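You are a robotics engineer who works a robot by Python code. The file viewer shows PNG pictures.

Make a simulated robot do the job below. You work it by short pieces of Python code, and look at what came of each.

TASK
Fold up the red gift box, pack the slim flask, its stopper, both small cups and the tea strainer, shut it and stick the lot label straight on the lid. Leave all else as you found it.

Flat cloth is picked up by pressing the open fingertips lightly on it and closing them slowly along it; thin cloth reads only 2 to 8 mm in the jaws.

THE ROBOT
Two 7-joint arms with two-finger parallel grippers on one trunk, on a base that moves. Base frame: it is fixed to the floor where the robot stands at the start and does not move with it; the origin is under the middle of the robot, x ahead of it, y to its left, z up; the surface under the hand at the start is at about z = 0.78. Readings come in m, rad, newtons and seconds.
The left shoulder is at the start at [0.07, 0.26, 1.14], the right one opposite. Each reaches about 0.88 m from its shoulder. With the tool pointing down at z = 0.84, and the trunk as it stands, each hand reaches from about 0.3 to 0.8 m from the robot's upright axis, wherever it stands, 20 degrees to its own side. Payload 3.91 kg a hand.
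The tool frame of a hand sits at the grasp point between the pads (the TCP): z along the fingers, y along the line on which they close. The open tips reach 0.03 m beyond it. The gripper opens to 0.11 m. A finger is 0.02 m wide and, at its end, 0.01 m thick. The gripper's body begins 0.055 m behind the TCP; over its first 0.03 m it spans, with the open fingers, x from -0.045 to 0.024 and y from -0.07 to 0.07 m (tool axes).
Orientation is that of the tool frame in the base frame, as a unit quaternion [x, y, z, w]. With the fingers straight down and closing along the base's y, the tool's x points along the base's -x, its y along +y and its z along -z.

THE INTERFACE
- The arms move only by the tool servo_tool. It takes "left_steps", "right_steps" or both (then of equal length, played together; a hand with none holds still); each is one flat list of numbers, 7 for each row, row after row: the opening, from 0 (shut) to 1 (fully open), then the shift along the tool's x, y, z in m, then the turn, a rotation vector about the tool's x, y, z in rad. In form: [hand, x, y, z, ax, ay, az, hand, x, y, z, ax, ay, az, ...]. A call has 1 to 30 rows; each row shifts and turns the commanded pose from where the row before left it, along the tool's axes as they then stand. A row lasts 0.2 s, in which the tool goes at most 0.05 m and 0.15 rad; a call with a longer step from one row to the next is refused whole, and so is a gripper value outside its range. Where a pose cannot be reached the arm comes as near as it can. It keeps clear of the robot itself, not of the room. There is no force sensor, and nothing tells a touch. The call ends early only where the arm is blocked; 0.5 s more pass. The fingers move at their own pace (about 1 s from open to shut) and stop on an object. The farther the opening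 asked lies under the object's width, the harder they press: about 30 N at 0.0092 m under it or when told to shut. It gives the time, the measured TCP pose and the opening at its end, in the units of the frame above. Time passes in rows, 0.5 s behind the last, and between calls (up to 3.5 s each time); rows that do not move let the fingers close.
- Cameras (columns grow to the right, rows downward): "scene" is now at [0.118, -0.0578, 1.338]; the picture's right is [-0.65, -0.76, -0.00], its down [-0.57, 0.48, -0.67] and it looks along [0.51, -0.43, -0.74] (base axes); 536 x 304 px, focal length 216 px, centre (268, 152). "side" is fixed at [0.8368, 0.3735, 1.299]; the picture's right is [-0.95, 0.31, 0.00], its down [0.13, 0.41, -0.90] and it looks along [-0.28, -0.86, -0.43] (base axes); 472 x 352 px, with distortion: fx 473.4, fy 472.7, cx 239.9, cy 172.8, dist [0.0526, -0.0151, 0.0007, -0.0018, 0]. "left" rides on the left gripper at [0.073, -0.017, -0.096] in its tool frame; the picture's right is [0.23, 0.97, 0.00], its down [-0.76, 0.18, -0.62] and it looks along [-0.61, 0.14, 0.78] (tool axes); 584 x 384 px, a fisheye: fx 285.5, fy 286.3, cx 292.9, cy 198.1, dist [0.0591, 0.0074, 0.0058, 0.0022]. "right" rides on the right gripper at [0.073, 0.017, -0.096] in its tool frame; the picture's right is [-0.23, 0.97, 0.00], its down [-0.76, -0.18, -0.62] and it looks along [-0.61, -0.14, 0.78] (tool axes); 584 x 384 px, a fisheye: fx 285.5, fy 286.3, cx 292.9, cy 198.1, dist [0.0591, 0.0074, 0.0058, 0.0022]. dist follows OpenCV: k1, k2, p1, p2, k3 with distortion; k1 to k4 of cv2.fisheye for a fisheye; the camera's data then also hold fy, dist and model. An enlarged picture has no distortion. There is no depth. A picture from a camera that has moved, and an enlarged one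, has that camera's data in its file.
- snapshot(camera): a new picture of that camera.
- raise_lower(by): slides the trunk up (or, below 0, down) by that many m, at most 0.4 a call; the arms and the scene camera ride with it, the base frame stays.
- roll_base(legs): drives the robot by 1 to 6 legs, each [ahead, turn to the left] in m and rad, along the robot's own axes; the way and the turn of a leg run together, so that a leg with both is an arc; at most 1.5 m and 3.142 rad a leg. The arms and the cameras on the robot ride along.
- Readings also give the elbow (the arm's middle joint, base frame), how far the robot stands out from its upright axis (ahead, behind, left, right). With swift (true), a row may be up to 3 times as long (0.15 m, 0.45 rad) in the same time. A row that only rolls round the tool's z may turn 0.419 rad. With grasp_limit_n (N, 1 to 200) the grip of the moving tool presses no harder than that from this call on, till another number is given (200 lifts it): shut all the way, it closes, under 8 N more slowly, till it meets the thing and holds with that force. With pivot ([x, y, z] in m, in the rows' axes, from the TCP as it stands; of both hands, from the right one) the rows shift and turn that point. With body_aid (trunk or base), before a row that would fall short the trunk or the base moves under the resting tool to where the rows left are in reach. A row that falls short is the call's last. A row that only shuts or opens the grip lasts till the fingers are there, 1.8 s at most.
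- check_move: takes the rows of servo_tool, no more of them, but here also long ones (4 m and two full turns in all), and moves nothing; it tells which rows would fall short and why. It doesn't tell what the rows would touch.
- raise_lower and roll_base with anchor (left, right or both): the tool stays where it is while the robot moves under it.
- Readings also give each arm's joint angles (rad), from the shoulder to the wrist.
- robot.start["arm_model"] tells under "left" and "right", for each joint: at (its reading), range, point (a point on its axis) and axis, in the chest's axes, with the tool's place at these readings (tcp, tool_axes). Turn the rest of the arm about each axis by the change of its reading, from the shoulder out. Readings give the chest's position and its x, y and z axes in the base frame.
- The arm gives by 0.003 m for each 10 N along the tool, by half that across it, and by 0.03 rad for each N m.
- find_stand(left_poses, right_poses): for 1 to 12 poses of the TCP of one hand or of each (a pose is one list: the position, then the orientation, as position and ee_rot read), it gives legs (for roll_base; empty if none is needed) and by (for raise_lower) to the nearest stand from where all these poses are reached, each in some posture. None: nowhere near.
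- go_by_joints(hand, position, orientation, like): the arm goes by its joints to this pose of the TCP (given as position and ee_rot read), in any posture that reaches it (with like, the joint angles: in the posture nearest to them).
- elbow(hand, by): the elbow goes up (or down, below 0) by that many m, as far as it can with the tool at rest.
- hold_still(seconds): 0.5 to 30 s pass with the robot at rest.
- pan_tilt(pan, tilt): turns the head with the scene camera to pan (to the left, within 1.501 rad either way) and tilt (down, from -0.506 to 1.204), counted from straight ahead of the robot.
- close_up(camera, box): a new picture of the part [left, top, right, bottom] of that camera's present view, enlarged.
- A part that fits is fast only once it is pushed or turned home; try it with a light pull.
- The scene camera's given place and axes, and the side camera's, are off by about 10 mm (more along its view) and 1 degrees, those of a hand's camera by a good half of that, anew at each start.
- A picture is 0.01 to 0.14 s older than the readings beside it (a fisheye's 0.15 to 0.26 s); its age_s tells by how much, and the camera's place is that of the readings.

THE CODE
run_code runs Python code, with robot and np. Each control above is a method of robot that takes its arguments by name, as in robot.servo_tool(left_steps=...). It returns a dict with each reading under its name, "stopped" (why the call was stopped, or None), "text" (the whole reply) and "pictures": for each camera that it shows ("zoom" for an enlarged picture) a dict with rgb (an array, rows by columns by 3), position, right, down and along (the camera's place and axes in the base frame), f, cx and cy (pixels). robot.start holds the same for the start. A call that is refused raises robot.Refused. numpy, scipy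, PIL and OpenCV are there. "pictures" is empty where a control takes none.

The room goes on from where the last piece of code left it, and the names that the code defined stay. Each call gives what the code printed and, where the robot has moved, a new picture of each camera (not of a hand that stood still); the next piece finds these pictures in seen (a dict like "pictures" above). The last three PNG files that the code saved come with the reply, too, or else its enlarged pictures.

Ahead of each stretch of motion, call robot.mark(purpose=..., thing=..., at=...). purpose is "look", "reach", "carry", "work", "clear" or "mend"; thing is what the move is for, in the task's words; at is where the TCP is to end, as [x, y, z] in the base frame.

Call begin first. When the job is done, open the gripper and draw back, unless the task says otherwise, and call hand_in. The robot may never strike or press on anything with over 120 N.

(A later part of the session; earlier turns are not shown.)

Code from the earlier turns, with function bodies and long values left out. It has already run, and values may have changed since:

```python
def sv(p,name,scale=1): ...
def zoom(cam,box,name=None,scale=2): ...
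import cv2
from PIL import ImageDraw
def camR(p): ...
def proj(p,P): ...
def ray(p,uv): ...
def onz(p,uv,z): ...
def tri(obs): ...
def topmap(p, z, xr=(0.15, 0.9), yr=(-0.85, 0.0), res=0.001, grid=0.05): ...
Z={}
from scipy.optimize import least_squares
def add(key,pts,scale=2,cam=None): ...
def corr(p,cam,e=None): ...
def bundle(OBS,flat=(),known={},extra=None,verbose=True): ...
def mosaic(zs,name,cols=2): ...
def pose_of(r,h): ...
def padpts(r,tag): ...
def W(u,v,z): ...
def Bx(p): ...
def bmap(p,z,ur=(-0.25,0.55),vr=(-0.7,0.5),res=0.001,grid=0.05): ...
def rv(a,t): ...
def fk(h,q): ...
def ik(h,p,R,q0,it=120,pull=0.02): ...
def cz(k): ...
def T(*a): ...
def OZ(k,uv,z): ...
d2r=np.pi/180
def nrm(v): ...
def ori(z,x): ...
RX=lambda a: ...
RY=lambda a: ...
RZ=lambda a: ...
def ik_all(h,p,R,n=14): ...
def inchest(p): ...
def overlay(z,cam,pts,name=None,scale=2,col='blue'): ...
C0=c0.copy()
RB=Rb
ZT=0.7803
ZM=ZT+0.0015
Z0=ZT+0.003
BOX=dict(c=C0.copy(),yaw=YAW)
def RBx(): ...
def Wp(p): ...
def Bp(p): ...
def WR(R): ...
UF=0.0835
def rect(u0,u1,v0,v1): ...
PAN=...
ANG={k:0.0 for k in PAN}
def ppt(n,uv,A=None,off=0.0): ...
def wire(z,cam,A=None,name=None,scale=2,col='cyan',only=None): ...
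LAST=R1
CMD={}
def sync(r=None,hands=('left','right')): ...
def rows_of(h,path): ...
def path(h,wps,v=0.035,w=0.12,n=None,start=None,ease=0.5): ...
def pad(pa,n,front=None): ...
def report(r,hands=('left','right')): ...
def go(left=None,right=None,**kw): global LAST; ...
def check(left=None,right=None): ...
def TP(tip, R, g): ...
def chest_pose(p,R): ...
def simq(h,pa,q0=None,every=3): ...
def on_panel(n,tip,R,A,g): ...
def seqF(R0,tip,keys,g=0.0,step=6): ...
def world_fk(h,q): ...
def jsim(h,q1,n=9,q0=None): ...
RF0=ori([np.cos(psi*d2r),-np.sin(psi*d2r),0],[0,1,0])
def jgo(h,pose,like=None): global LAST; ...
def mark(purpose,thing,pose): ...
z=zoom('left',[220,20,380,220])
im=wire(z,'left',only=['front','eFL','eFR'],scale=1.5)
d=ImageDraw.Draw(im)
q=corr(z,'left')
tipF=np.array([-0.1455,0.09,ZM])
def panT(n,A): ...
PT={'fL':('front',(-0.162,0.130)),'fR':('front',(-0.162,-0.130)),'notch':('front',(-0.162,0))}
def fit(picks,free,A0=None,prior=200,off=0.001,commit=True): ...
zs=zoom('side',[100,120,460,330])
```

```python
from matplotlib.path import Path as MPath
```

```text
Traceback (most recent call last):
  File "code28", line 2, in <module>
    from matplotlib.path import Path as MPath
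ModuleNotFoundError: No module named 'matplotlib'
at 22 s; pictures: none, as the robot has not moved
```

```python
SAMP={}
for n,(par,pt,ax,poly) in PAN.items():
    pl_=np.array(poly,np.float32); lo,hi=pl_.min(0),pl_.max(0); pts=[]
    for u in np.arange(lo[0],hi[0],0.008):
        for v in np.arange(lo[1],hi[1],0.008):
            if cv2.pointPolygonTest(pl_*1000,(float(u*1000),float(v*1000)),False)>0: pts.append((u,v))
    for a,b in zip(pl_,np.roll(pl_,-1,0)):
        k=int(np.linalg.norm(b-a)/0.003)+2; pts+=[tuple(a+(b-a)*s) for s in np.linspace(0,1,k)]
    SAMP[n]=np.c_[np.array(pts,float),np.full(len(pts),ZM)]
def panel_pts(n,A):
    R,t=panT(n,A); return BOX['c']+(SAMP[n]@R.T+t)@RBx().T
def quad(a,b,c,d,n=25):
    a,b,c,d=map(np.array,(a,b,c,d)); return np.array([(a*(1-s)+b*s)*(1-t)+(d*(1-s)+c*s)*t for s in np.linspace(0,1,n) for t in np.linspace(0,1,n)])
def cyl(u,v,r,z0,z1): return np.array([[u+r*np.cos(a),v+r*np.sin(a),z] for a in np.linspace(0,6.28,20) for z in np.linspace(z0,z1,6)])
def boxpts(u0,u1,v0,v1,z0,z1): return np.array([[u,v,z] for u in np.linspace(u0,u1,14) for v in np.linspace(v0,v1,8) for z in np.linspace(z0,z1,5)])
W0=lambda X: C0+np.asarray(X)@RB.T
ENV={'card':W0(quad((0.022,-0.329,0.786),(0.071,-0.76,0.786),(0.2145,-0.7274,1.0464),(0.165,-0.298,1.0464),40)),
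 'flask':W0(boxpts(-0.08,0.125,0.322,0.378,0.78,0.837)),'cupL':W0(cyl(0.216,0.363,0.027,0.78,0.826)),'cupR':W0(cyl(0.345,-0.218,0.027,0.78,0.826)),
 'stopper':W0(cyl(-0.05,-0.454,0.021,0.78,0.822)),'disp':W0(boxpts(0.27,0.43,0.28,0.40,0.78,0.857)),
 'table':W0(np.array([[u-0.1445+0.0848*v,v,ZT] for u in np.arange(0,0.6,0.012) for v in np.arange(-1.0,0.44,0.012)]+[[-0.1445+0.0848*v,v,z] for v in np.arange(-1.0,0.44,0.004) for z in (ZT,ZT-0.015,ZT-0.03)])),
 'wall':W0(np.array([[0.445+0.0848*v,v,z] for v in np.arange(-1.0,0.6,0.02) for z in np.arange(0.78,1.4,0.02)]))}
def dbox(X,lo,hi):
    lo,hi=np.array(lo),np.array(hi); d=np.abs(X-(lo+hi)/2)-(hi-lo)/2
    return np.linalg.norm(np.maximum(d,0),axis=1)+np.minimum(d.max(1),0)
def dcap(X,a,b,r):
    a,b=np.array(a,float),np.array(b,float); t=np.clip((X-a)@(b-a)/max((b-a)@(b-a),1e-12),0,1); return np.linalg.norm(X-a-t[:,None]*(b-a),axis=1)-r
def hand_d(h,pose,X,armpts=None,w=None):
    p,R,g=pose; w=(g*0.11 if w is None else w)/2; Y=(X-p)@R; Ya=Y.copy(); Ya[:,1]=np.abs(Y[:,1]); sy=-1 if h=='left' else 1; D={}
    D['finger']=np.minimum(dbox(Ya,(-0.0105,w,0.003),(0.0105,w+0.010,0.03)),dbox(Ya,(-0.0105,w,-0.056),(0.0105,w+0.0145,0.003)))
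    D['body']=np.minimum(dbox(Y,(-0.024,-max(0.062,w+0.016),-0.105),(0.024,max(0.062,w+0.016),-0.055)),dbox(Y,(-0.045,-0.035,-0.105),(0,0.035,-0.055)))
    D['cam']=dcap(Y,(0.079,sy*0.018,-0.103),(0.079,sy*0.018,-0.103),0.022)
    D['wrist']=np.minimum(dcap(Y,(0,0,-0.125),(0,0,-0.15),0.042),dcap(Y,(0,0,-0.19),(0,0,-0.19),0.056))
    if armpts is not None:
        D['fore']=np.minimum(dcap(X,armpts[5],armpts[4],0.052),dcap(X,armpts[4],armpts[3],0.052)); D['upper']=dcap(X,armpts[3],armpts[1],0.062)
    return D
def clear(h,pa,As=None,q0=None,thr=0.012,skip=(),arm=True,show=True):
    q=np.array(q0 if q0 is not None else LAST[h+'_joint angles']); best={}; worst=0; qs=[]
    for i,pose in enumerate(pa):
        A=ANG if As is None else As[min(i,len(As)-1)]; ap=None
        if arm:
            q,e,er,pts=ik(h,*chest_pose(pose[0],pose[1]),q,it=22,pull=0.005); worst=max(worst,e); ap=world_fk(h,q)[2]; qs.append(q)
        for n,X in [(n,panel_pts(n,A)-0) for n in PAN]+list(ENV.items()):
            if np.linalg.norm(X.mean(0)-pose[0])>0.9: continue
            for part,d in hand_d(h,pose,X,ap).items():
                m=d.min()-(0.0015 if n in PAN else 0)
                if (part,n) in skip: continue
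                if m<thr and m<best.get((part,n),(9,))[0]: best[(part,n)]=(m,i)
    if show:
        print(h,len(pa),'rows; ik err',round(worst,3),'; '.join('%s-%s %.0f@%d'%(k[0],k[1],v[0]*1000,v[1]) for k,v in sorted(best.items(),key=lambda t:t[1])))
        if arm: print('   qmin',np.min(qs,0).round(2),'qmax',np.max(qs,0).round(2))
    return q
RR0=RY(-15)@ori([0,0,-1],[0,1,0])
print(RR0[:,2])
tgtR=TP([0.135,-0.07,0.86],RR0,0.0)
for q,el in ik_all('right',*chest_pose(tgtR[0],tgtR[1]),n=16): print(q.round(2),el.round(2))
pr=path('right',[TP([0.0,-0.2,1.02],RZ(-50)@ori([0,0,-1],[-1,0,0]),0.5),tgtR]); check(right=pr); clear('right',pr)
```

```text
[ 0.2588  0.     -0.9659]
[ 0.95 -0.31 -0.28  0.8   0.78 -1.53  1.13] [ 0.38 -0.13 -0.18]
[ 0.89 -0.24 -0.29  0.94  0.22 -1.6   1.64] [ 0.37 -0.16 -0.21]
[ 1.56 -0.13 -2.09  0.63 -1.04  0.21 -2.32] [ 0.44 -0.18 -0.02]
[ 1.34 -0.12 -1.    0.38 -1.24 -0.7  -3.  ] [ 0.44 -0.19 -0.07]
[ 1.44 -0.34  1.42  0.03  1.2  -0.04  0.26] [ 0.43 -0.16 -0.04]
[ 0.94 -0.19 -0.19  0.88 -0.54 -1.58  2.3 ] [ 0.39 -0.18 -0.19]
right hand would fall short: row 6, 7, 8, 9, 10, 11, 12, 13, 14, 15, 16, 17, 18, 19 (row 6: joint 5, 7 at its end (1 is at the shoulder); short by 0.016 m and 0.035 rad; another posture of the arm reaches the last pose; with body_aid the robot looks for a place from which the rows are in reach)
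right 19 rows; ik err 0.316 
   qmin [-1.15  2.4   0.46  1.35 -1.47  0.35  2.54] qmax [-0.37  2.57  1.26  2.   -1.1   0.65  3.  ]
at 22 s; pictures: scene, side
```

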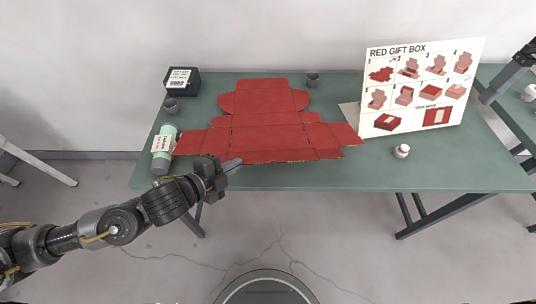

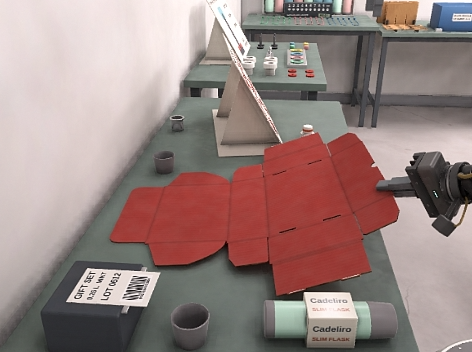

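```python
for xh,nm in (([0,1,0],'cam left'),([1,0,0],'cam far'),([0,-1,0],'cam right')):
    RR0=RY(-12)@ori([0,0,-1],xh); t=TP([0.05,-0.07,0.79],RR0,0.0); print(nm)
    sols=ik_all('right',*chest_pose(t[0],t[1]),n=24); sols.sort(key=lambda s:-s[1][2])
    for q,el in sols[:4]: print('  ',q.round(2),el.round(2))
```

```text
cam left
   [ 1.39  0.07 -1.77  1.05 -1.17 -0.22 -2.24] [ 0.44 -0.26 -0.07]
   [ 0.79 -0.15 -0.14  0.99 -1.31 -1.61  3.  ] [ 0.36 -0.2  -0.24]
   [ 0.7  -0.22 -0.53  1.1   1.04 -1.67  1.02] [ 0.33 -0.16 -0.26]
   [ 0.64 -0.18 -0.18  1.22 -0.58 -1.7   2.32] [ 0.32 -0.19 -0.28]
cam far
   [ 1.4   0.07 -1.8   1.06 -1.15 -0.2  -0.66] [ 0.44 -0.25 -0.07]
   [ 0.73 -0.25 -0.52  1.04  1.19 -1.65  2.45] [ 0.33 -0.15 -0.25]
   [ 0.72 -0.18 -0.1   1.1  -1.05 -1.67 -1.99] [ 0.34 -0.19 -0.26]
cam right
   [ 1.36  0.07 -1.7   1.04 -1.2  -0.27  0.86] [ 0.44 -0.26 -0.08]
   [ 0.68 -0.2  -0.53  1.15  0.88 -1.69 -1.97] [ 0.32 -0.17 -0.27]
at 22 s; pictures: none, as the robot has not moved
```

```python
ANG0=dict(ANG)
def state(beta,phi,du,dyaw=0.0,back=None,dv=0.0):
    A={k:0.0 for k in PAN}; A.update(base=beta,front=phi,back=beta if back is None else back,du=du,dz=0,dyaw=dyaw,dv=dv); return A
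def interpA(A,B,n): 
    ks=set(A)|set(B); return [{k:A.get(k,0)+(B.get(k,0)-A.get(k,0))*s for k in ks} for s in np.linspace(0,1,n+1)[1:]]
A1=state(40,14,-35,-2); A2=state(66,10,-85,-4.85)
As=[A1]+interpA(A1,A2,8)
pl=[on_panel('front',tipF,RF0,A,0) for A in As]
ql=clear('left',path('left',[pl[0]]),skip=[('finger','front')],thr=-1)
ql=clear('left',pl,As,q0=ql,skip=[('finger','front')],thr=0.02)
for tilt,vv in ((12,-0.07),(5,-0.07)):
  RR0=RY(-tilt)@ori([0,0,-1],[0,-1,0]); tipR=np.array([0.132,vv,Z0+0.002])
  pr=[on_panel('back',tipR,RR0,A,0) for A in As]
  for q3 in (-1.7,-2.3):
    q,e,er,pts=ik('right',*chest_pose(*pr[0][:2]),[1.5,0.0,q3,1.0,-0.8,0.2,0.9],pull=0.0); print(tilt,q.round(2),e,pts[3].round(2))
    clear('right',pr,As,q0=q,skip=[('finger','back'),('finger','table')],thr=0.06)
```

```text
left 5 rows; ik err 0.0 
   qmin [ 0.52  0.78 -1.44  2.34 -0.69 -0.88 -0.3 ] qmax [ 1.15  0.82 -1.23  2.38  0.04 -0.7   0.86]
left 9 rows; ik err 0.0 finger-eFL 10@0
   qmin [ 1.15  0.74 -1.45  2.11 -0.94 -0.7   0.86] qmax [ 1.46  0.81 -1.42  2.37 -0.69 -0.07  1.23]
12 [ 1.44 -0.08 -2.03  0.74 -1.03  0.07  0.87] 2.5172027167143304e-16 [ 0.44 -0.2  -0.06]
right 9 rows; ik err 0.0 body-base 1@8; finger-lid 22@2; wrist-front 27@8; fore-front 31@8; cam-outR 32@8; wrist-base 34@8; cam-base 35@8; finger-base 36@8; body-outR 37@8; body-front 39@8; fore-base 43@8; wrist-eFR 46@8; finger-eBR 48@2; finger-wR 48@0; fore-eFR 50@8; cam-eFR 52@8; cam-front 54@8; body-eFR 54@8; wrist-outR 56@8
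   qmin [ 1.43 -0.08 -2.01  0.73 -1.12 -0.18  0.86] qmax [ 1.44  0.09 -1.88  1.13 -1.03  0.06  1.07]
12 [ 1.51 -0.1  -2.26  0.82 -0.88  0.21  1.05] 3.3103687685155823e-16 [ 0.44 -0.2  -0.04]
right 9 rows; ik err 0.0 body-base 1@8; finger-lid 22@2; wrist-front 27@8; fore-front 31@8; cam-outR 32@8; wrist-base 34@8; cam-base 35@8; finger-base 36@8; body-outR 37@8; body-front 39@8; fore-base 43@8; wrist-eFR 46@8; finger-eBR 48@2; finger-wR 48@0; fore-eFR 50@8; cam-eFR 52@8; cam-front 54@8; body-eFR 54@8; wrist-outR 56@8
   qmin [ 1.49 -0.1  -2.24  0.81 -1.03 -0.09  1.03] qmax [ 1.5   0.06 -2.02  1.16 -0.9   0.2   1.15]
5 [ 1.39 -0.28 -2.39  0.3  -1.02  0.58  0.82] 4.710277376051325e-16 [ 0.42 -0.13 -0.09]
right 9 rows; ik err 0.0 body-base 14@8; finger-lid 21@2; finger-base 37@8; body-outR 40@8; body-front 46@8; finger-eBR 48@5; finger-wR 48@7; cam-outR 49@8; cam-base 50@8; wrist-base 53@8; wrist-front 54@8; fore-front 58@8; body-eFR 59@8
   qmin [ 1.4  -0.27 -2.38  0.34 -1.17  0.    0.77] qmax [ 1.43  0.02 -1.89  0.93 -1.01  0.57  0.96]
5 [ 1.44 -0.24 -2.42  0.47 -0.93  0.56  0.95] 2.482534153247273e-16 [ 0.43 -0.15 -0.07]
right 9 rows; ik err 0.0 body-base 14@8; finger-lid 21@2; finger-base 37@8; body-outR 40@8; body-front 46@8; finger-eBR 48@5; finger-wR 48@7; cam-outR 49@8; cam-base 50@8; wrist-base 53@8; wrist-front 54@8; fore-front 58@8; body-eFR 59@8
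   qmin [ 1.44 -0.24 -2.42  0.46 -1.1   0.09  0.91] qmax [ 1.47  0.   -2.01  0.97 -0.94  0.56  1.03]
at 22 s; pictures: none, as the robot has not moved
```

```python
RRv=ori([0,0,-1],[0,-1,0])
hov=TP([0.05,-0.08,0.94],RY(-14)@RRv,1.0)
qh,e,er,pts=ik('right',*chest_pose(*hov[:2]),[1.8,0.0,-2.1,1.0,-0.8,0.3,1.0],pull=0.0); print(qh,e,pts[3])
jsim('right',qh,11)
def jclear(h,q1,n=15,thr=0.05):
    q0=np.array(LAST[h+'_joint angles']); best={}
    for i,s in enumerate(np.linspace(0,1,n)):
        p,R,ap=world_fk(h,q0+(q1-q0)*s)
        for nme,X in [(k,panel_pts(k,ANG)) for k in PAN]+list(ENV.items()):
            for part,d in hand_d(h,(p,R,CMD[h][2]),X,ap).items():
                if d.min()<min(thr,best.get((part,nme),(9,))[0]): best[(part,nme)]=(d.min(),i)
    print('; '.join('%s-%s %.0f@%d'%(k[0],k[1],v[0]*1000,v[1]) for k,v in sorted(best.items(),key=lambda t:t[1])))
jclear('right',qh,thr=0.1)
```

```text
[ 1.849   0.0907 -2.1009  1.3954 -1.0371  0.1267  1.2536] 1.8463195827281384e-16 [ 0.4387 -0.2675  0.0893]
0.0 tip [-0.191 -0.413  1.146] z [ 0. -0. -1.] wrist [-0.19 -0.41  1.37] elb [-0.43 -0.48  1.48]
0.1 tip [-0.211 -0.483  1.125] z [ 0.13  0.14 -0.98] wrist [-0.24 -0.51  1.34] elb [-0.5  -0.53  1.43]
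0.2 tip [-0.223 -0.515  1.071] z [ 0.24  0.28 -0.93] wrist [-0.27 -0.58  1.28] elb [-0.54 -0.57  1.35]
0.3 tip [-0.212 -0.503  1.001] z [ 0.29  0.43 -0.85] wrist [-0.28 -0.6   1.19] elb [-0.54 -0.59  1.26]
0.4 tip [-0.178 -0.448  0.936] z [ 0.29  0.57 -0.77] wrist [-0.24 -0.57  1.11] elb [-0.51 -0.59  1.18]
0.5 tip [-0.133 -0.363  0.893] z [ 0.22  0.66 -0.71] wrist [-0.18 -0.51  1.05] elb [-0.44 -0.57  1.13]
0.6 tip [-0.092 -0.266  0.873] z [ 0.11  0.7  -0.7 ] wrist [-0.12 -0.42  1.03] elb [-0.36 -0.54  1.11]
0.7 tip [-0.061 -0.176  0.87 ] z [ 0.01  0.65 -0.76] wrist [-0.06 -0.32  1.04] elb [-0.27 -0.48  1.12]
0.8 tip [-0.035 -0.112  0.876] z [-0.03  0.5  -0.86] wrist [-0.03 -0.22  1.07] elb [-0.21 -0.41  1.17]
0.9 tip [-0.001 -0.081  0.895] z [ 0.04  0.28 -0.96] wrist [-0.01 -0.14  1.11] elb [-0.17 -0.34  1.23]
1.0 tip [ 0.05 -0.08  0.94] z [ 0.24 -0.   -0.97] wrist [-0.   -0.08  1.15] elb [-0.16 -0.25  1.31]
finger-inR -4@9; finger-outR -2@10; finger-topR -2@10; finger-eFR 8@9; finger-front 10@10; finger-base 22@11; body-inR 41@10; finger-table 48@9; body-eFR 53@10; cam-eFR 55@11; body-topR 60@10; body-outR 62@10; finger-stopper 64@7; body-front 66@11; body-stopper 83@8; finger-back 85@12; wrist-eFR 86@10; cam-outR 87@11; finger-eBR 87@12; cam-inR 89@11; cam-topR 90@11; wrist-inR 90@9; body-base 90@11; finger-card 93@9; body-card 97@10; wrist-outR 97@10; wrist-topR 97@10
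at 22 s; pictures: none, as the robot has not moved
```

```python
hov=TP([-0.02,-0.13,1.06],RY(-10)@RRv,1.0)
qh,e,er,pts=ik('right',*chest_pose(*hov[:2]),[2.2,0.2,-2.1,1.5,-1.0,0.3,1.2],pull=0.0); print(qh,e,pts[3])
jclear('right',qh,thr=0.12)
mark('reach','red gift box (back wall)',on_panel('back',[0.128,-0.07,Z0],RY(-12)@RRv,A1,0))
jgo('right',hov,qh)
pl=path('left',[on_panel('front',tipF,RF0,A1,0)],v=0.012,w=0.05)
pr=path('right',[TP([0.06,-0.085,0.95],RY(-14)@RRv,0.2),TP([0.112,-0.07,0.855],RY(-15)@RRv,0.0)],v=0.03)
print(len(pl),len(pr)); check(left=pl,right=pr)
clear('right',pr,[A1],thr=0.04)
```

```text
[ 2.1591  0.2612 -2.0949  1.7204 -1.0931  0.3381  1.3592] 4.344434768182728e-16 [ 0.3882 -0.3316  0.194 ]
finger-inR 86@9; finger-eFR 86@9; finger-topR 96@9; finger-outR 96@9; finger-front 112@11
right tip [-0.0195 -0.1293  1.0595] err mm [ 0.6  0.6 -0.4] deg [0.1 0.2 0.2] w 0.1097 q [ 2.13  0.27 -2.05  1.7  -1.14  0.33  1.33] elb [-0.21 -0.32  1.4 ]
10 11
every row is in reach
right 11 rows; ik err 0.0 
   qmin [ 1.62 -0.06 -2.15  0.91 -1.14  0.15  1.  ] qmax [ 2.11  0.25 -2.05  1.68 -0.97  0.3   1.34]
at 27 s; pictures: scene, right, side
```

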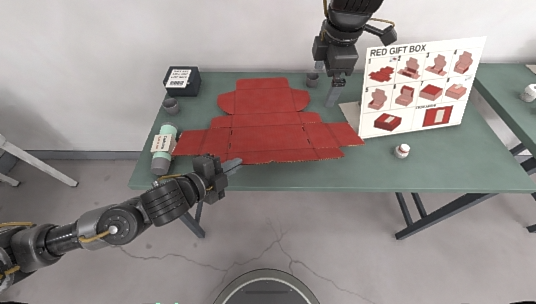

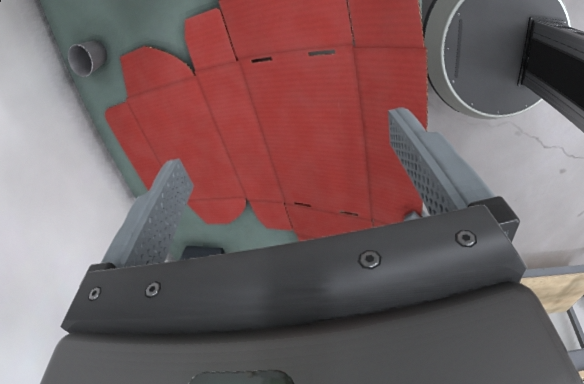

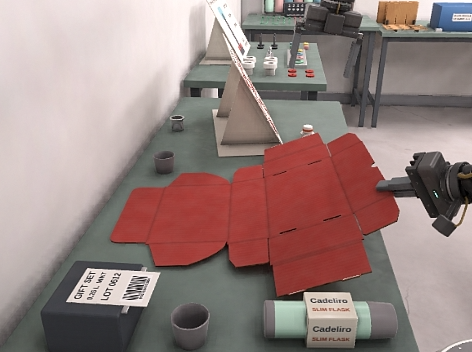

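```python
go(left=pl,right=pr)
zs=zoom('side',[100,100,460,330],'a.png')
```

```text
left tip [-0.1131  0.0938  0.9376] err mm [-0.4  1.  -1.7] deg [ 0.1 -0.2 -0. ] w 0.0027 q [ 1.14  0.81 -1.43  2.37 -0.7  -0.7   0.85] elb [-0.21  0.54  1.1 ]
right tip [ 0.1107 -0.0691  0.8541] err mm [-1.1  0.9 -0.9] deg [-0.2  0.3  0.1] w 0.0 q [ 1.64 -0.08 -2.24  0.92 -0.91  0.23  1.06] elb [-0.15 -0.19  1.23]
at 30 s; pictures: scene, right, left, side, a.png
```

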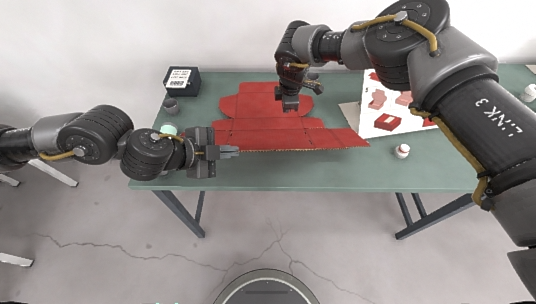

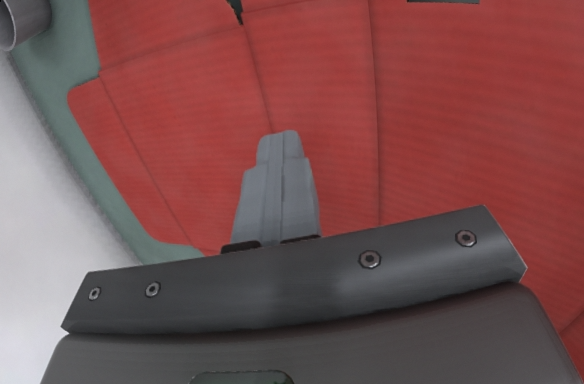

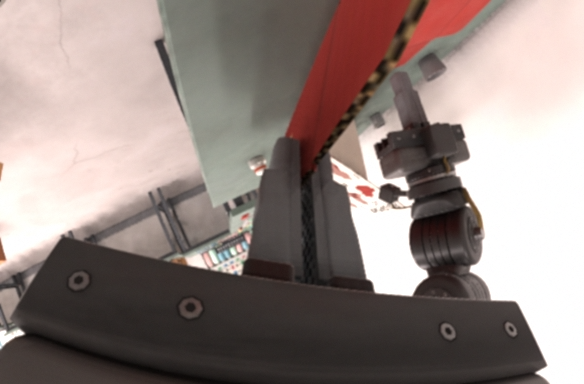

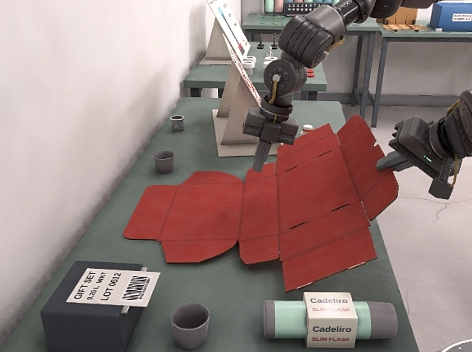

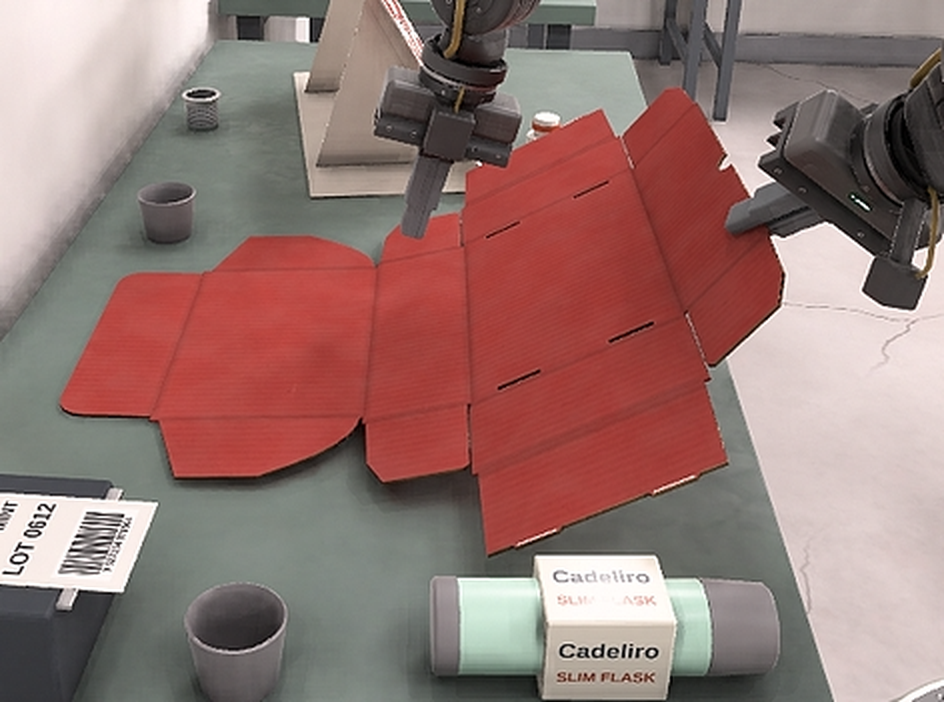

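```python
ANG.update(base=30,front=22,back=15,lid=12,du=-15,dz=25,dyaw=-2)
fit([(zs,'side',2,dict(sLF=(631,332),sLB=(519,380),sRF=(591,189),sRB=(503,229),BL=(468,404),hL=(361,418),hR=(377,266),lL=(150,418),lR=(205,271),wL1=(176,477),wL2=(265,474),wR1=(247,237),wR2=(315,237),iLB=(488,553),iLF=(726,462),iRB=(466,170),iRF=(601,108),eLB1=(383,481),eLF1=(780,303),eLF2=(783,271),tL=(66,409)))],['du','dv','dyaw','dz','base','front','back','lid','tuck','outL','outR'])
print(ppt('back',(0.125,-0.07)),ppt('back',(UF,-0.07)),ppt('lid',(0.1645,0)),ppt('lid',(0.322,0)),ppt('tuck',(0.398,0)))
```

```text
rms 0.83 du -15.7±0.6, dv -3.1±2.2, dyaw -2.2±0.1, dz 27.3±1.4, base 28.8±0.5, front 23.2±1.7, back 14.2±1.5, lid 12.1±1.6, tuck 2.6±2.0, outL -0.4±0.5, outR 0.4±0.6
[ 0.1052 -0.0778  0.7987] [ 0.065  -0.0762  0.8091] [ 0.1461 -0.0093  0.7887] [ 0.3033 -0.0155  0.7818] [ 0.3793 -0.0184  0.7819]
at 30 s; pictures: none, as the robot has not moved
```

```python
A2=state(68,10,-85,-4.85)
def rpress(A,tilt,over): return on_panel('back',[0.127,-0.07,Z0+0.008*np.sin(tilt*d2r)-over],RY(-tilt)@RRv,A,0)
pr=path('right',[TP([0.107,-0.077,0.803],RY(-14)@RRv,0),rpress(A1,12,0.001)],v=0.012)
As=interpA(A1,A2,12)
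pr2=[rpress(A,12*(1-min(1,(i+1)/10)),0.001+0.001*min(1,i/4)) for i,A in enumerate(As)]
pl2=[on_panel('front',tipF,RF0,A,0) for A in As]
q=clear('right',pr,[A1],thr=-1); clear('right',pr2,As,q0=q,skip=[('finger','back'),('finger','table')],thr=0.03)
mark('work','red gift box (back crease)',pr2[-1])
go(right=pr)
go(left=pl2,right=pr2)
zs=zoom('side',[130,60,460,306],'a.png')
```

```text
right 9 rows; ik err 0.0 
   qmin [ 1.46 -0.07 -2.22  0.79 -0.99  0.09  0.93] qmax [ 1.62 -0.07 -2.09  0.91 -0.92  0.2   1.05]
right 12 rows; ik err 0.0 body-base 13@11; finger-lid 26@10
   qmin [ 1.43 -0.09 -2.07  0.69 -1.19  0.1   0.86] qmax [ 1.46 -0.05 -1.97  0.8  -1.01  0.23  0.93]
right tip [ 0.0932 -0.0761  0.7876] err mm [ 3.3 -1.6  3.6] deg [-0.2 -0.6  0.1] w 0.0 q [ 1.51 -0.08 -2.2   0.85 -0.91  0.16  1.03] elb [-0.15 -0.19  1.18]
left tip [-0.0693  0.0888  0.9967] err mm [ 0.2 -0.4 -0.5] deg [0.3 0.4 0.2] w 0.0026 q [ 1.49  0.72 -1.42  2.05 -0.97 -0.    1.25] elb [-0.17  0.5   1.19]
right tip [ 0.0389 -0.0797  0.7862] err mm [3.1 0.9 4.9] deg [-0.1 -0.3 -0. ] w 0.0 q [ 1.51 -0.06 -2.15  0.87 -1.06  0.31  1.04] elb [-0.15 -0.2   1.18]
at 35 s; pictures: scene, right, left, side, a.png
```

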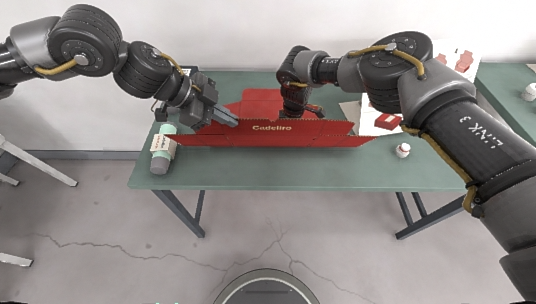

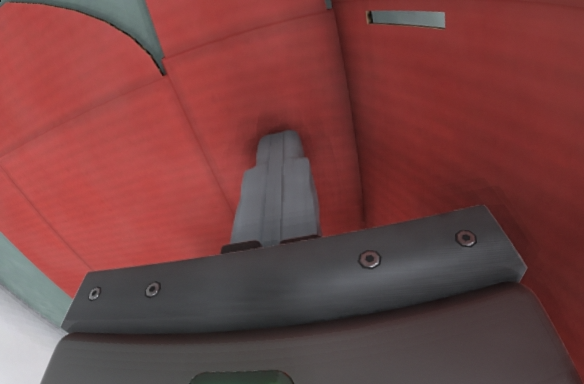

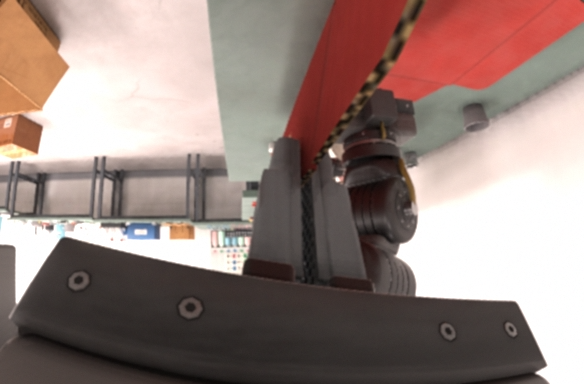

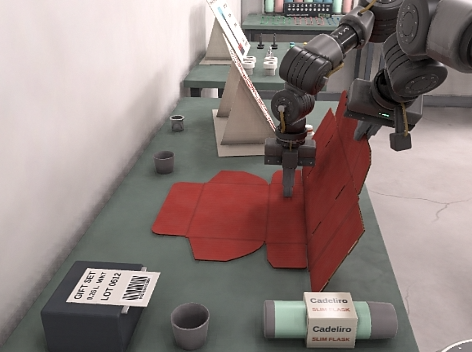

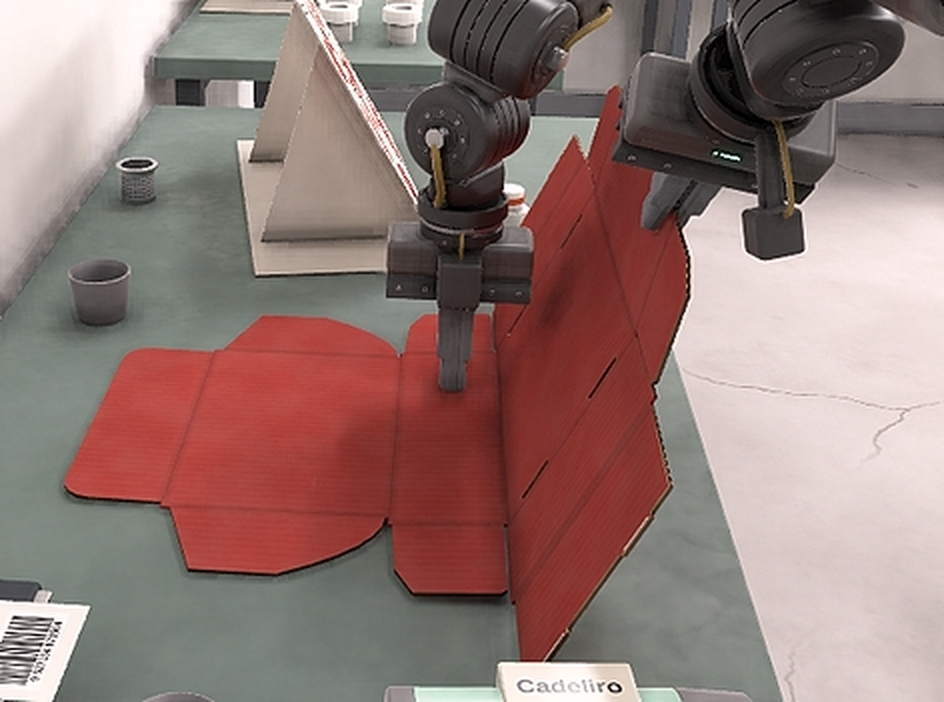

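```python
pm=(*pose_of(LAST,'right'),0.0)
for b,f in ((68,10),(73,9),(77,8),(80,6)):
    A=state(b,f,-85,-4.85); print(b,end=' ')
    clear('right',[pm],[A],skip=[('finger','back'),('finger','table')],thr=0.05)
zoom('left',[300,60,500,330],'a.png',1.5)
```

```text
68 right 1 rows; ik err 0.0 body-base 17@0; finger-lid 23@0; finger-base 35@0; body-outR 42@0; body-front 48@0; finger-eBR 49@0; finger-wR 50@0
   qmin [ 1.51 -0.06 -2.14  0.86 -1.08  0.3   1.03] qmax [ 1.51 -0.06 -2.14  0.86 -1.08  0.3   1.03]
73 right 1 rows; ik err 0.0 body-base 10@0; finger-lid 23@0; finger-base 35@0; body-front 37@0; body-outR 40@0; fore-front 43@0; cam-outR 44@0; wrist-front 45@0; cam-base 45@0; wrist-base 47@0; finger-eBR 49@0; finger-wR 50@0
   qmin [ 1.51 -0.06 -2.14  0.86 -1.08  0.3   1.03] qmax [ 1.51 -0.06 -2.14  0.86 -1.08  0.3   1.03]
77 right 1 rows; ik err 0.0 body-base 4@0; finger-lid 23@0; fore-front 29@0; body-front 31@0; wrist-front 31@0; cam-outR 35@0; finger-base 35@0; cam-base 37@0; wrist-base 37@0; body-outR 38@0; fore-eFR 43@0; cam-eFR 48@0; body-eFR 49@0; cam-front 49@0; finger-eBR 49@0; wrist-eFR 50@0; finger-wR 50@0
   qmin [ 1.51 -0.06 -2.14  0.86 -1.08  0.3   1.03] qmax [ 1.51 -0.06 -2.14  0.86 -1.08  0.3   1.03]
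80 right 1 rows; ik err 0.0 body-base -1@0; fore-front 19@0; wrist-front 21@0; finger-lid 23@0; body-front 27@0; cam-outR 28@0; wrist-base 29@0; cam-base 30@0; finger-base 35@0; body-outR 38@0; fore-eFR 39@0; cam-eFR 41@0; cam-front 42@0; wrist-eFR 42@0; fore-base 42@0; body-eFR 47@0; finger-eBR 49@0; finger-wR 50@0
   qmin [ 1.51 -0.06 -2.14  0.86 -1.08  0.3   1.03] qmax [ 1.51 -0.06 -2.14  0.86 -1.08  0.3   1.03]
at 35 s; pictures: a.png
```

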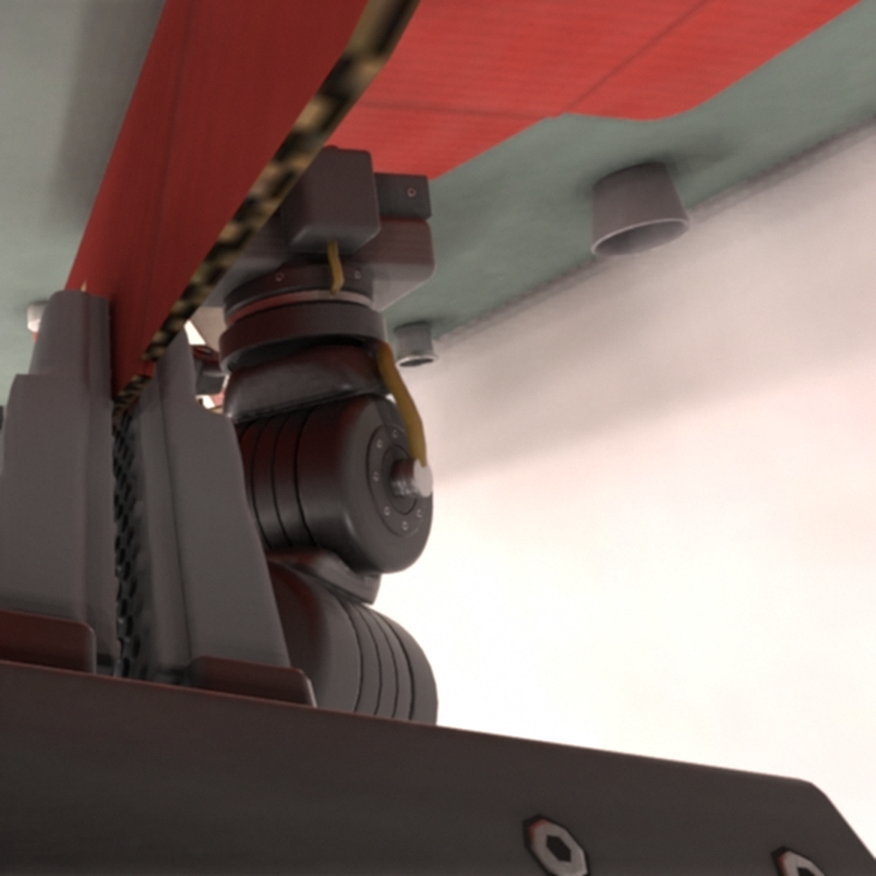

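```python
A3=state(75,9,-85,-4.85); A4=state(30,45,-85,-4.85,back=50)
As=interpA(A2,A3,3)+[A3]+interpA(A3,state(57,18,-85,-4.85),4)
pl=[on_panel('front',tipF,RF0,A,0) for A in As]
go(left=pl)
As=interpA(As[-1],A4,8)
pl=[on_panel('front',tipF,RF0,A,0) for A in As]
pr=path('right',[TP([0.04,-0.08,0.83],RRv,0),TP([0.0,-0.085,0.90],RRv,0)],n=8)
clear('right',pr,As,thr=0.03,skip=[('finger','table')])
go(left=pl,right=pr)
zs=zoom('side',[130,60,460,306],'a.png')
```

```text
left tip [-0.1002  0.0921  0.9824] err mm [0.2 0.4 0.7] deg [ 0.  -0.3  0.8] w 0.0026 q [ 1.43  0.76 -1.41  2.21 -0.95 -0.16  1.27] elb [-0.18  0.51  1.18]
right 8 rows; ik err 0.0 finger-back 7@0; finger-lid 24@0
   qmin [ 1.52 -0.06 -2.14  0.88 -1.23  0.25  0.97] qmax [ 1.73  0.1  -1.98  1.3  -1.08  0.32  1.14]
left tip [-0.1547  0.0969  0.9268] err mm [-0.7  0.7  1.5] deg [-0.2 -0.7  0.1] w 0.0026 q [ 1.27  0.79 -1.47  2.34 -0.87 -0.36  1.21] elb [-0.2   0.53  1.14]
right tip [-0.001  -0.0833  0.8999] err mm [-1.1  1.7 -0.1] deg [ 0.  -0.2  0.1] w 0.0 q [ 1.73  0.1  -1.99  1.31 -1.22  0.25  1.14] elb [-0.16 -0.25  1.27]
at 39 s; pictures: scene, right, left, side, a.png
```

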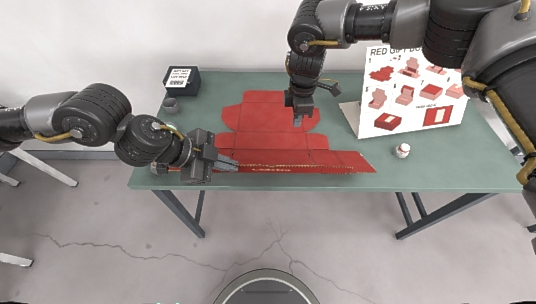

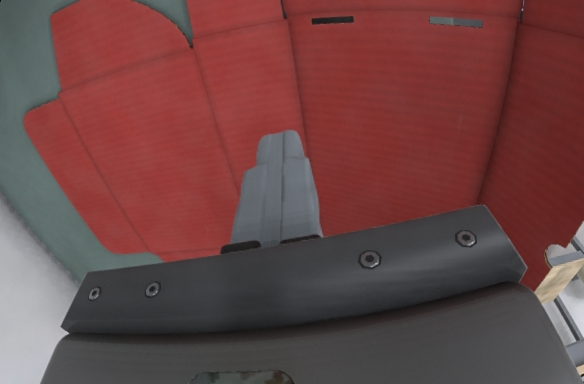

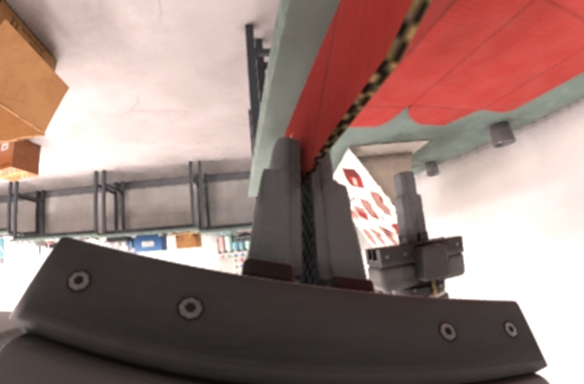

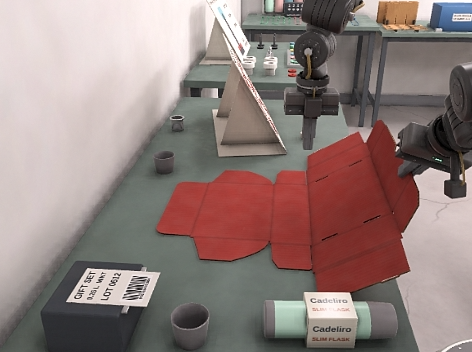

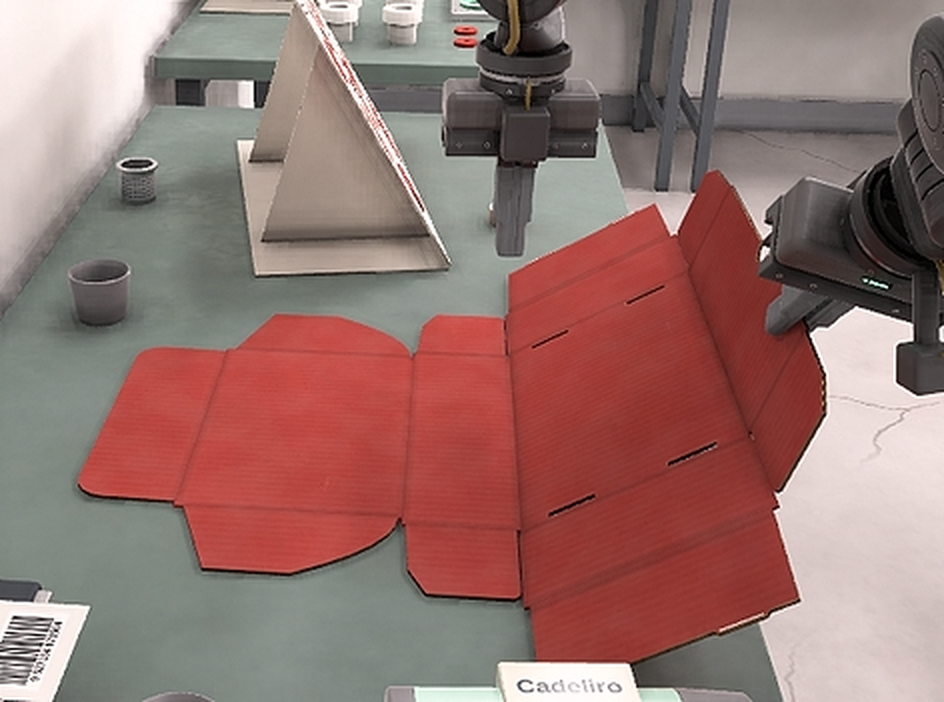

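```python
ANG.update(A4); ANG.update(back=30)
fit([(zs,'side',2,dict(sLF=(693,454),sLB=(572,505),sRF=(645,295),sRB=(550,339),BL=(519,530),hL=(399,520),hR=(413,357),lL=(174,503),lR=(226,348),wL1=(202,568),wL2=(292,571),wR1=(275,315),wR2=(342,317),iLF=(800,600),iRB=(509,274),iRF=(655,204),eLB1=(424,596),eLF1=(826,415),eLF2=(825,381),tL=(83,490),oLB=(527,606),oLF=(778,505)))],['du','dv','dyaw','dz','base','front','back','lid','tuck','outL','outR'])
print(ppt('back',(0.125,-0.07)),ppt('back',(UF,-0.07)),ppt('lid',(0.1645,0)),ppt('lid',(0.322,0)),ppt('tuck',(0.398,0)))
wire(zs,'side',name='a.png')
```

```text
rms 0.59 du -84.9±0.5, dv -3.1±2.1, dyaw -4.9±0.1, dz -0.6±1.2, base 30.5±0.4, front 40.9±1.3, back 29.5±1.2, lid 1.8±1.5, tuck -0.0±1.9, outL -0.3±0.6, outR 0.1±0.6
[ 0.0337 -0.0835  0.7804] [-0.0076 -0.08    0.7812] [ 0.079  -0.0171  0.7797] [ 0.2359 -0.0305  0.7818] [ 0.3117 -0.037   0.7828]
at 39 s; pictures: a.png
```

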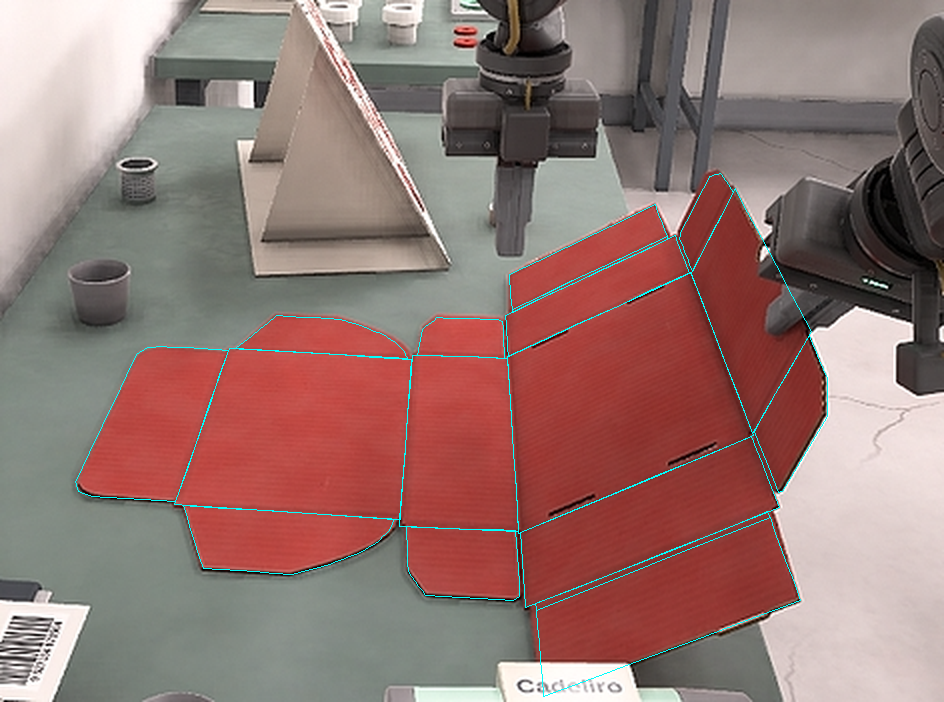

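```python
A5=state(0,90,-85,-4.85,back=25); A5['dz']=0.5
As=interpA(A4,A5,9)
pl=[on_panel('front',tipF,RF0,A,0) for A in As]
clear('left',pl,As,thr=0.015,skip=[('finger','front')])
mark('work','red gift box (front wall)',pl[-1])
go(left=pl)
zs=zoom('side',[130,90,460,336],'a.png')
```

```text
left 9 rows; ik err 0.0 finger-eFL 10@1
   qmin [ 1.14  0.74 -1.52  2.08 -0.87 -0.33  1.13] qmax [ 1.26  0.79 -1.48  2.32 -0.83 -0.14  1.21]
left tip [-0.16    0.0977  0.8462] err mm [0.4 1.  1.8] deg [-0.2 -0.4 -0. ] w 0.0024 q [ 1.17  0.75 -1.54  2.1  -0.82 -0.14  1.13] elb [-0.2   0.52  1.1 ]
at 41 s; pictures: scene, left, side, a.png
```

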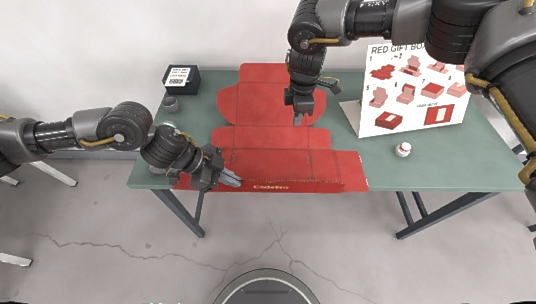

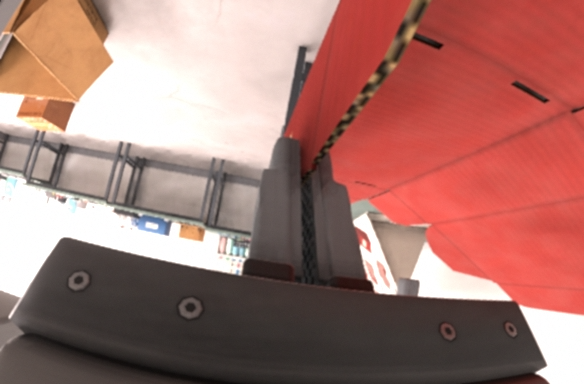

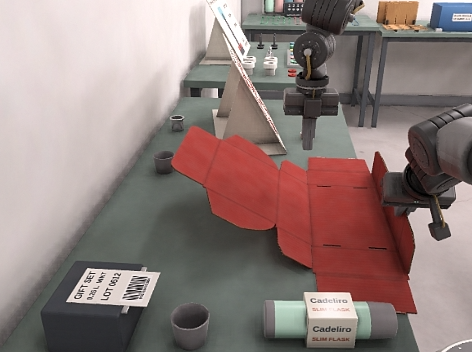

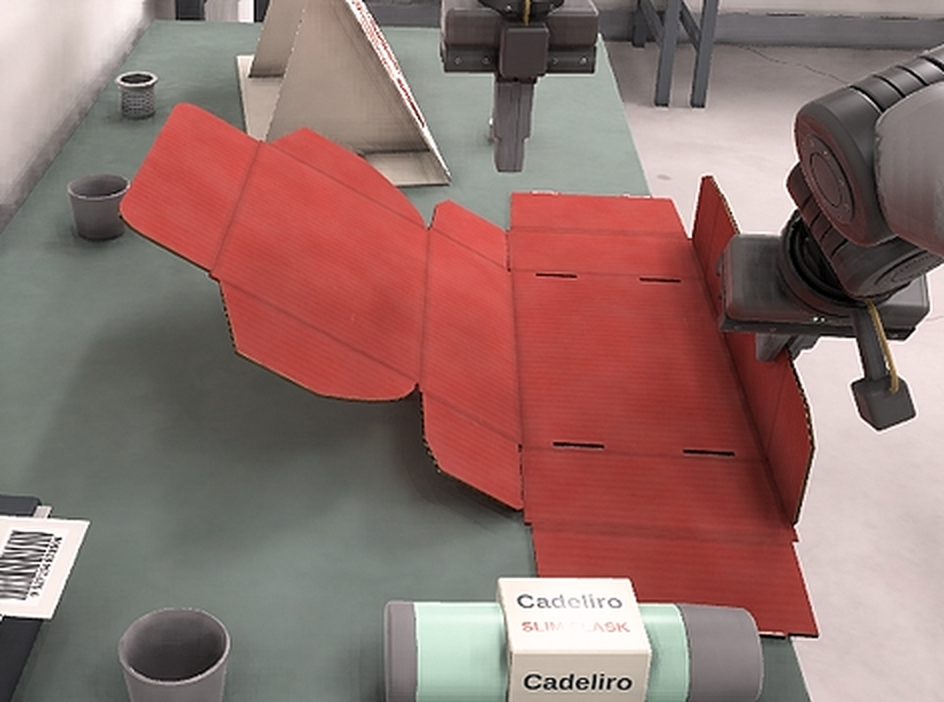

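```python
ANG.update(A5); ANG.update(back=30)
fit([(zs,'side',2,dict(sLF=(709,453),sLB=(578,445),sRF=(660,280),sRB=(556,275),BL=(522,446),hL=(417,384),hR=(428,230),lL=(210,274),lR=(264,141),wL1=(237,353),wL2=(318,395),wR1=(305,128),wR2=(368,165),iLF=(819,634),iRB=(511,194),iRF=(671,199),eLB1=(441,470),eRB1=(445,200),eLF1=(812,451),eRF1=(703,177),tL=(123,218),oLB=(526,521),oLF=(799,540)))],['du','dv','dyaw','dz','base','front','back','lid','tuck','outL','outR'])
```

```text
rms 0.73 du -85.3±0.6, dv -1.8±1.9, dyaw -5.0±0.1, dz 0.3±1.1, base 0.2±0.4, front 89.3±1.1, back 28.9±1.2, lid -0.4±1.3, tuck 2.3±1.9, outL -0.1±0.6, outR -0.3±0.6
at 41 s; pictures: none, as the robot has not moved
```

```python
def rebase():
    BOX['c']=Wp([ANG.get('du',0)/1000,ANG.get('dv',0)/1000,0]); BOX['yaw']+=ANG.get('dyaw',0)*d2r
    for k in ('du','dv','dyaw','dz','base','roll'): ANG[k]=0.0
ANG.update(du=-85.2,dv=-0.5,dyaw=-4.95,front=90,lid=0,tuck=0,outL=0,outR=0); rebase()
def Aw(**k): A=dict(ANG); A.update(k); return A
As=[Aw(front=f,dz=0.5) for f in np.linspace(90,136,9)[1:]]
pl=[on_panel('front',tipF,RF0,A,0) for A in As]
pr=path('right',[TP([0.03,-0.075,0.83],RRv,0),TP([0.02,-0.075,Z0+0.004],RRv,0)],v=0.025)+[TP([0.02,-0.075,Z0-0.002],RRv,0)]
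clear('left',pl,As,thr=0.02,skip=[('finger','front')]); clear('right',pr,[As[-1]],thr=0.02)
check(left=pl,right=pr)
```

```text
left 8 rows; ik err 0.0 finger-eFL 10@7
   qmin [ 1.19  0.38 -1.73  1.17 -1.13 -0.01  1.12] qmax [ 1.28  0.71 -1.54  2.   -0.86  0.86  1.22]
right 9 rows; ik err 0.0 finger-base -2@8; finger-table 1@8
   qmin [ 1.53  0.11 -2.02  1.37 -1.2  -0.02  1.2 ] qmax [ 1.74  0.15 -1.99  1.55 -1.11  0.25  1.41]
every row is in reach
at 41 s; pictures: scene, side
```

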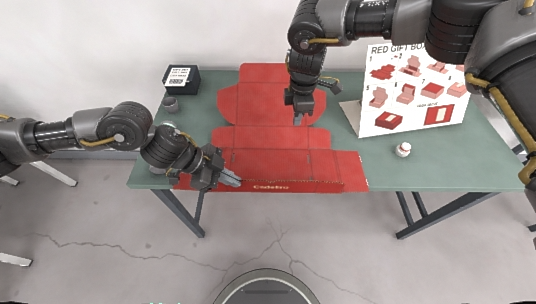

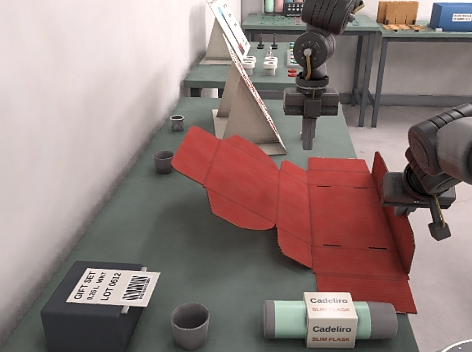

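```python
go(left=pl+[pl[-1]]*3,right=pr)
zs1=zoom('side',[260,120,460,270],'a.png')
pl=[on_panel('front',tipF,RF0,Aw(front=f,dz=0.5),g) for f,g in zip(np.linspace(136,90,8)[1:],[0,0,0.15,0.3,0.45,0.5,0.5])]
go(left=pl+[pl[-1]])
zs=zoom('side',[260,120,460,300],'b.png')
```

```text
left tip [-0.0386  0.0904  0.8264] err mm [0.3 0.5 1.1] deg [-0.2 -0.2 -0. ] w 0.0024 q [ 1.26  0.37 -1.72  1.13 -1.16  0.86  1.07] elb [-0.08  0.38  1.11]
right tip [ 0.0197 -0.0741  0.7826] err mm [-0.3  0.9  1.3] deg [-0.1 -0.1 -0.2] w 0.0 q [ 1.52  0.12 -2.05  1.49 -1.09 -0.01  1.39] elb [-0.05 -0.27  1.19]
left tip [-0.0836  0.0905  0.8435] err mm [-0.2  0.4 -0.7] deg [ 0.2 -0.3  0. ] w 0.0546 q [ 1.14  0.74 -1.53  2.08 -0.82 -0.14  1.12] elb [-0.15  0.5   1.1 ]
at 46 s; pictures: scene, right, left, side, a.png, b.png
```

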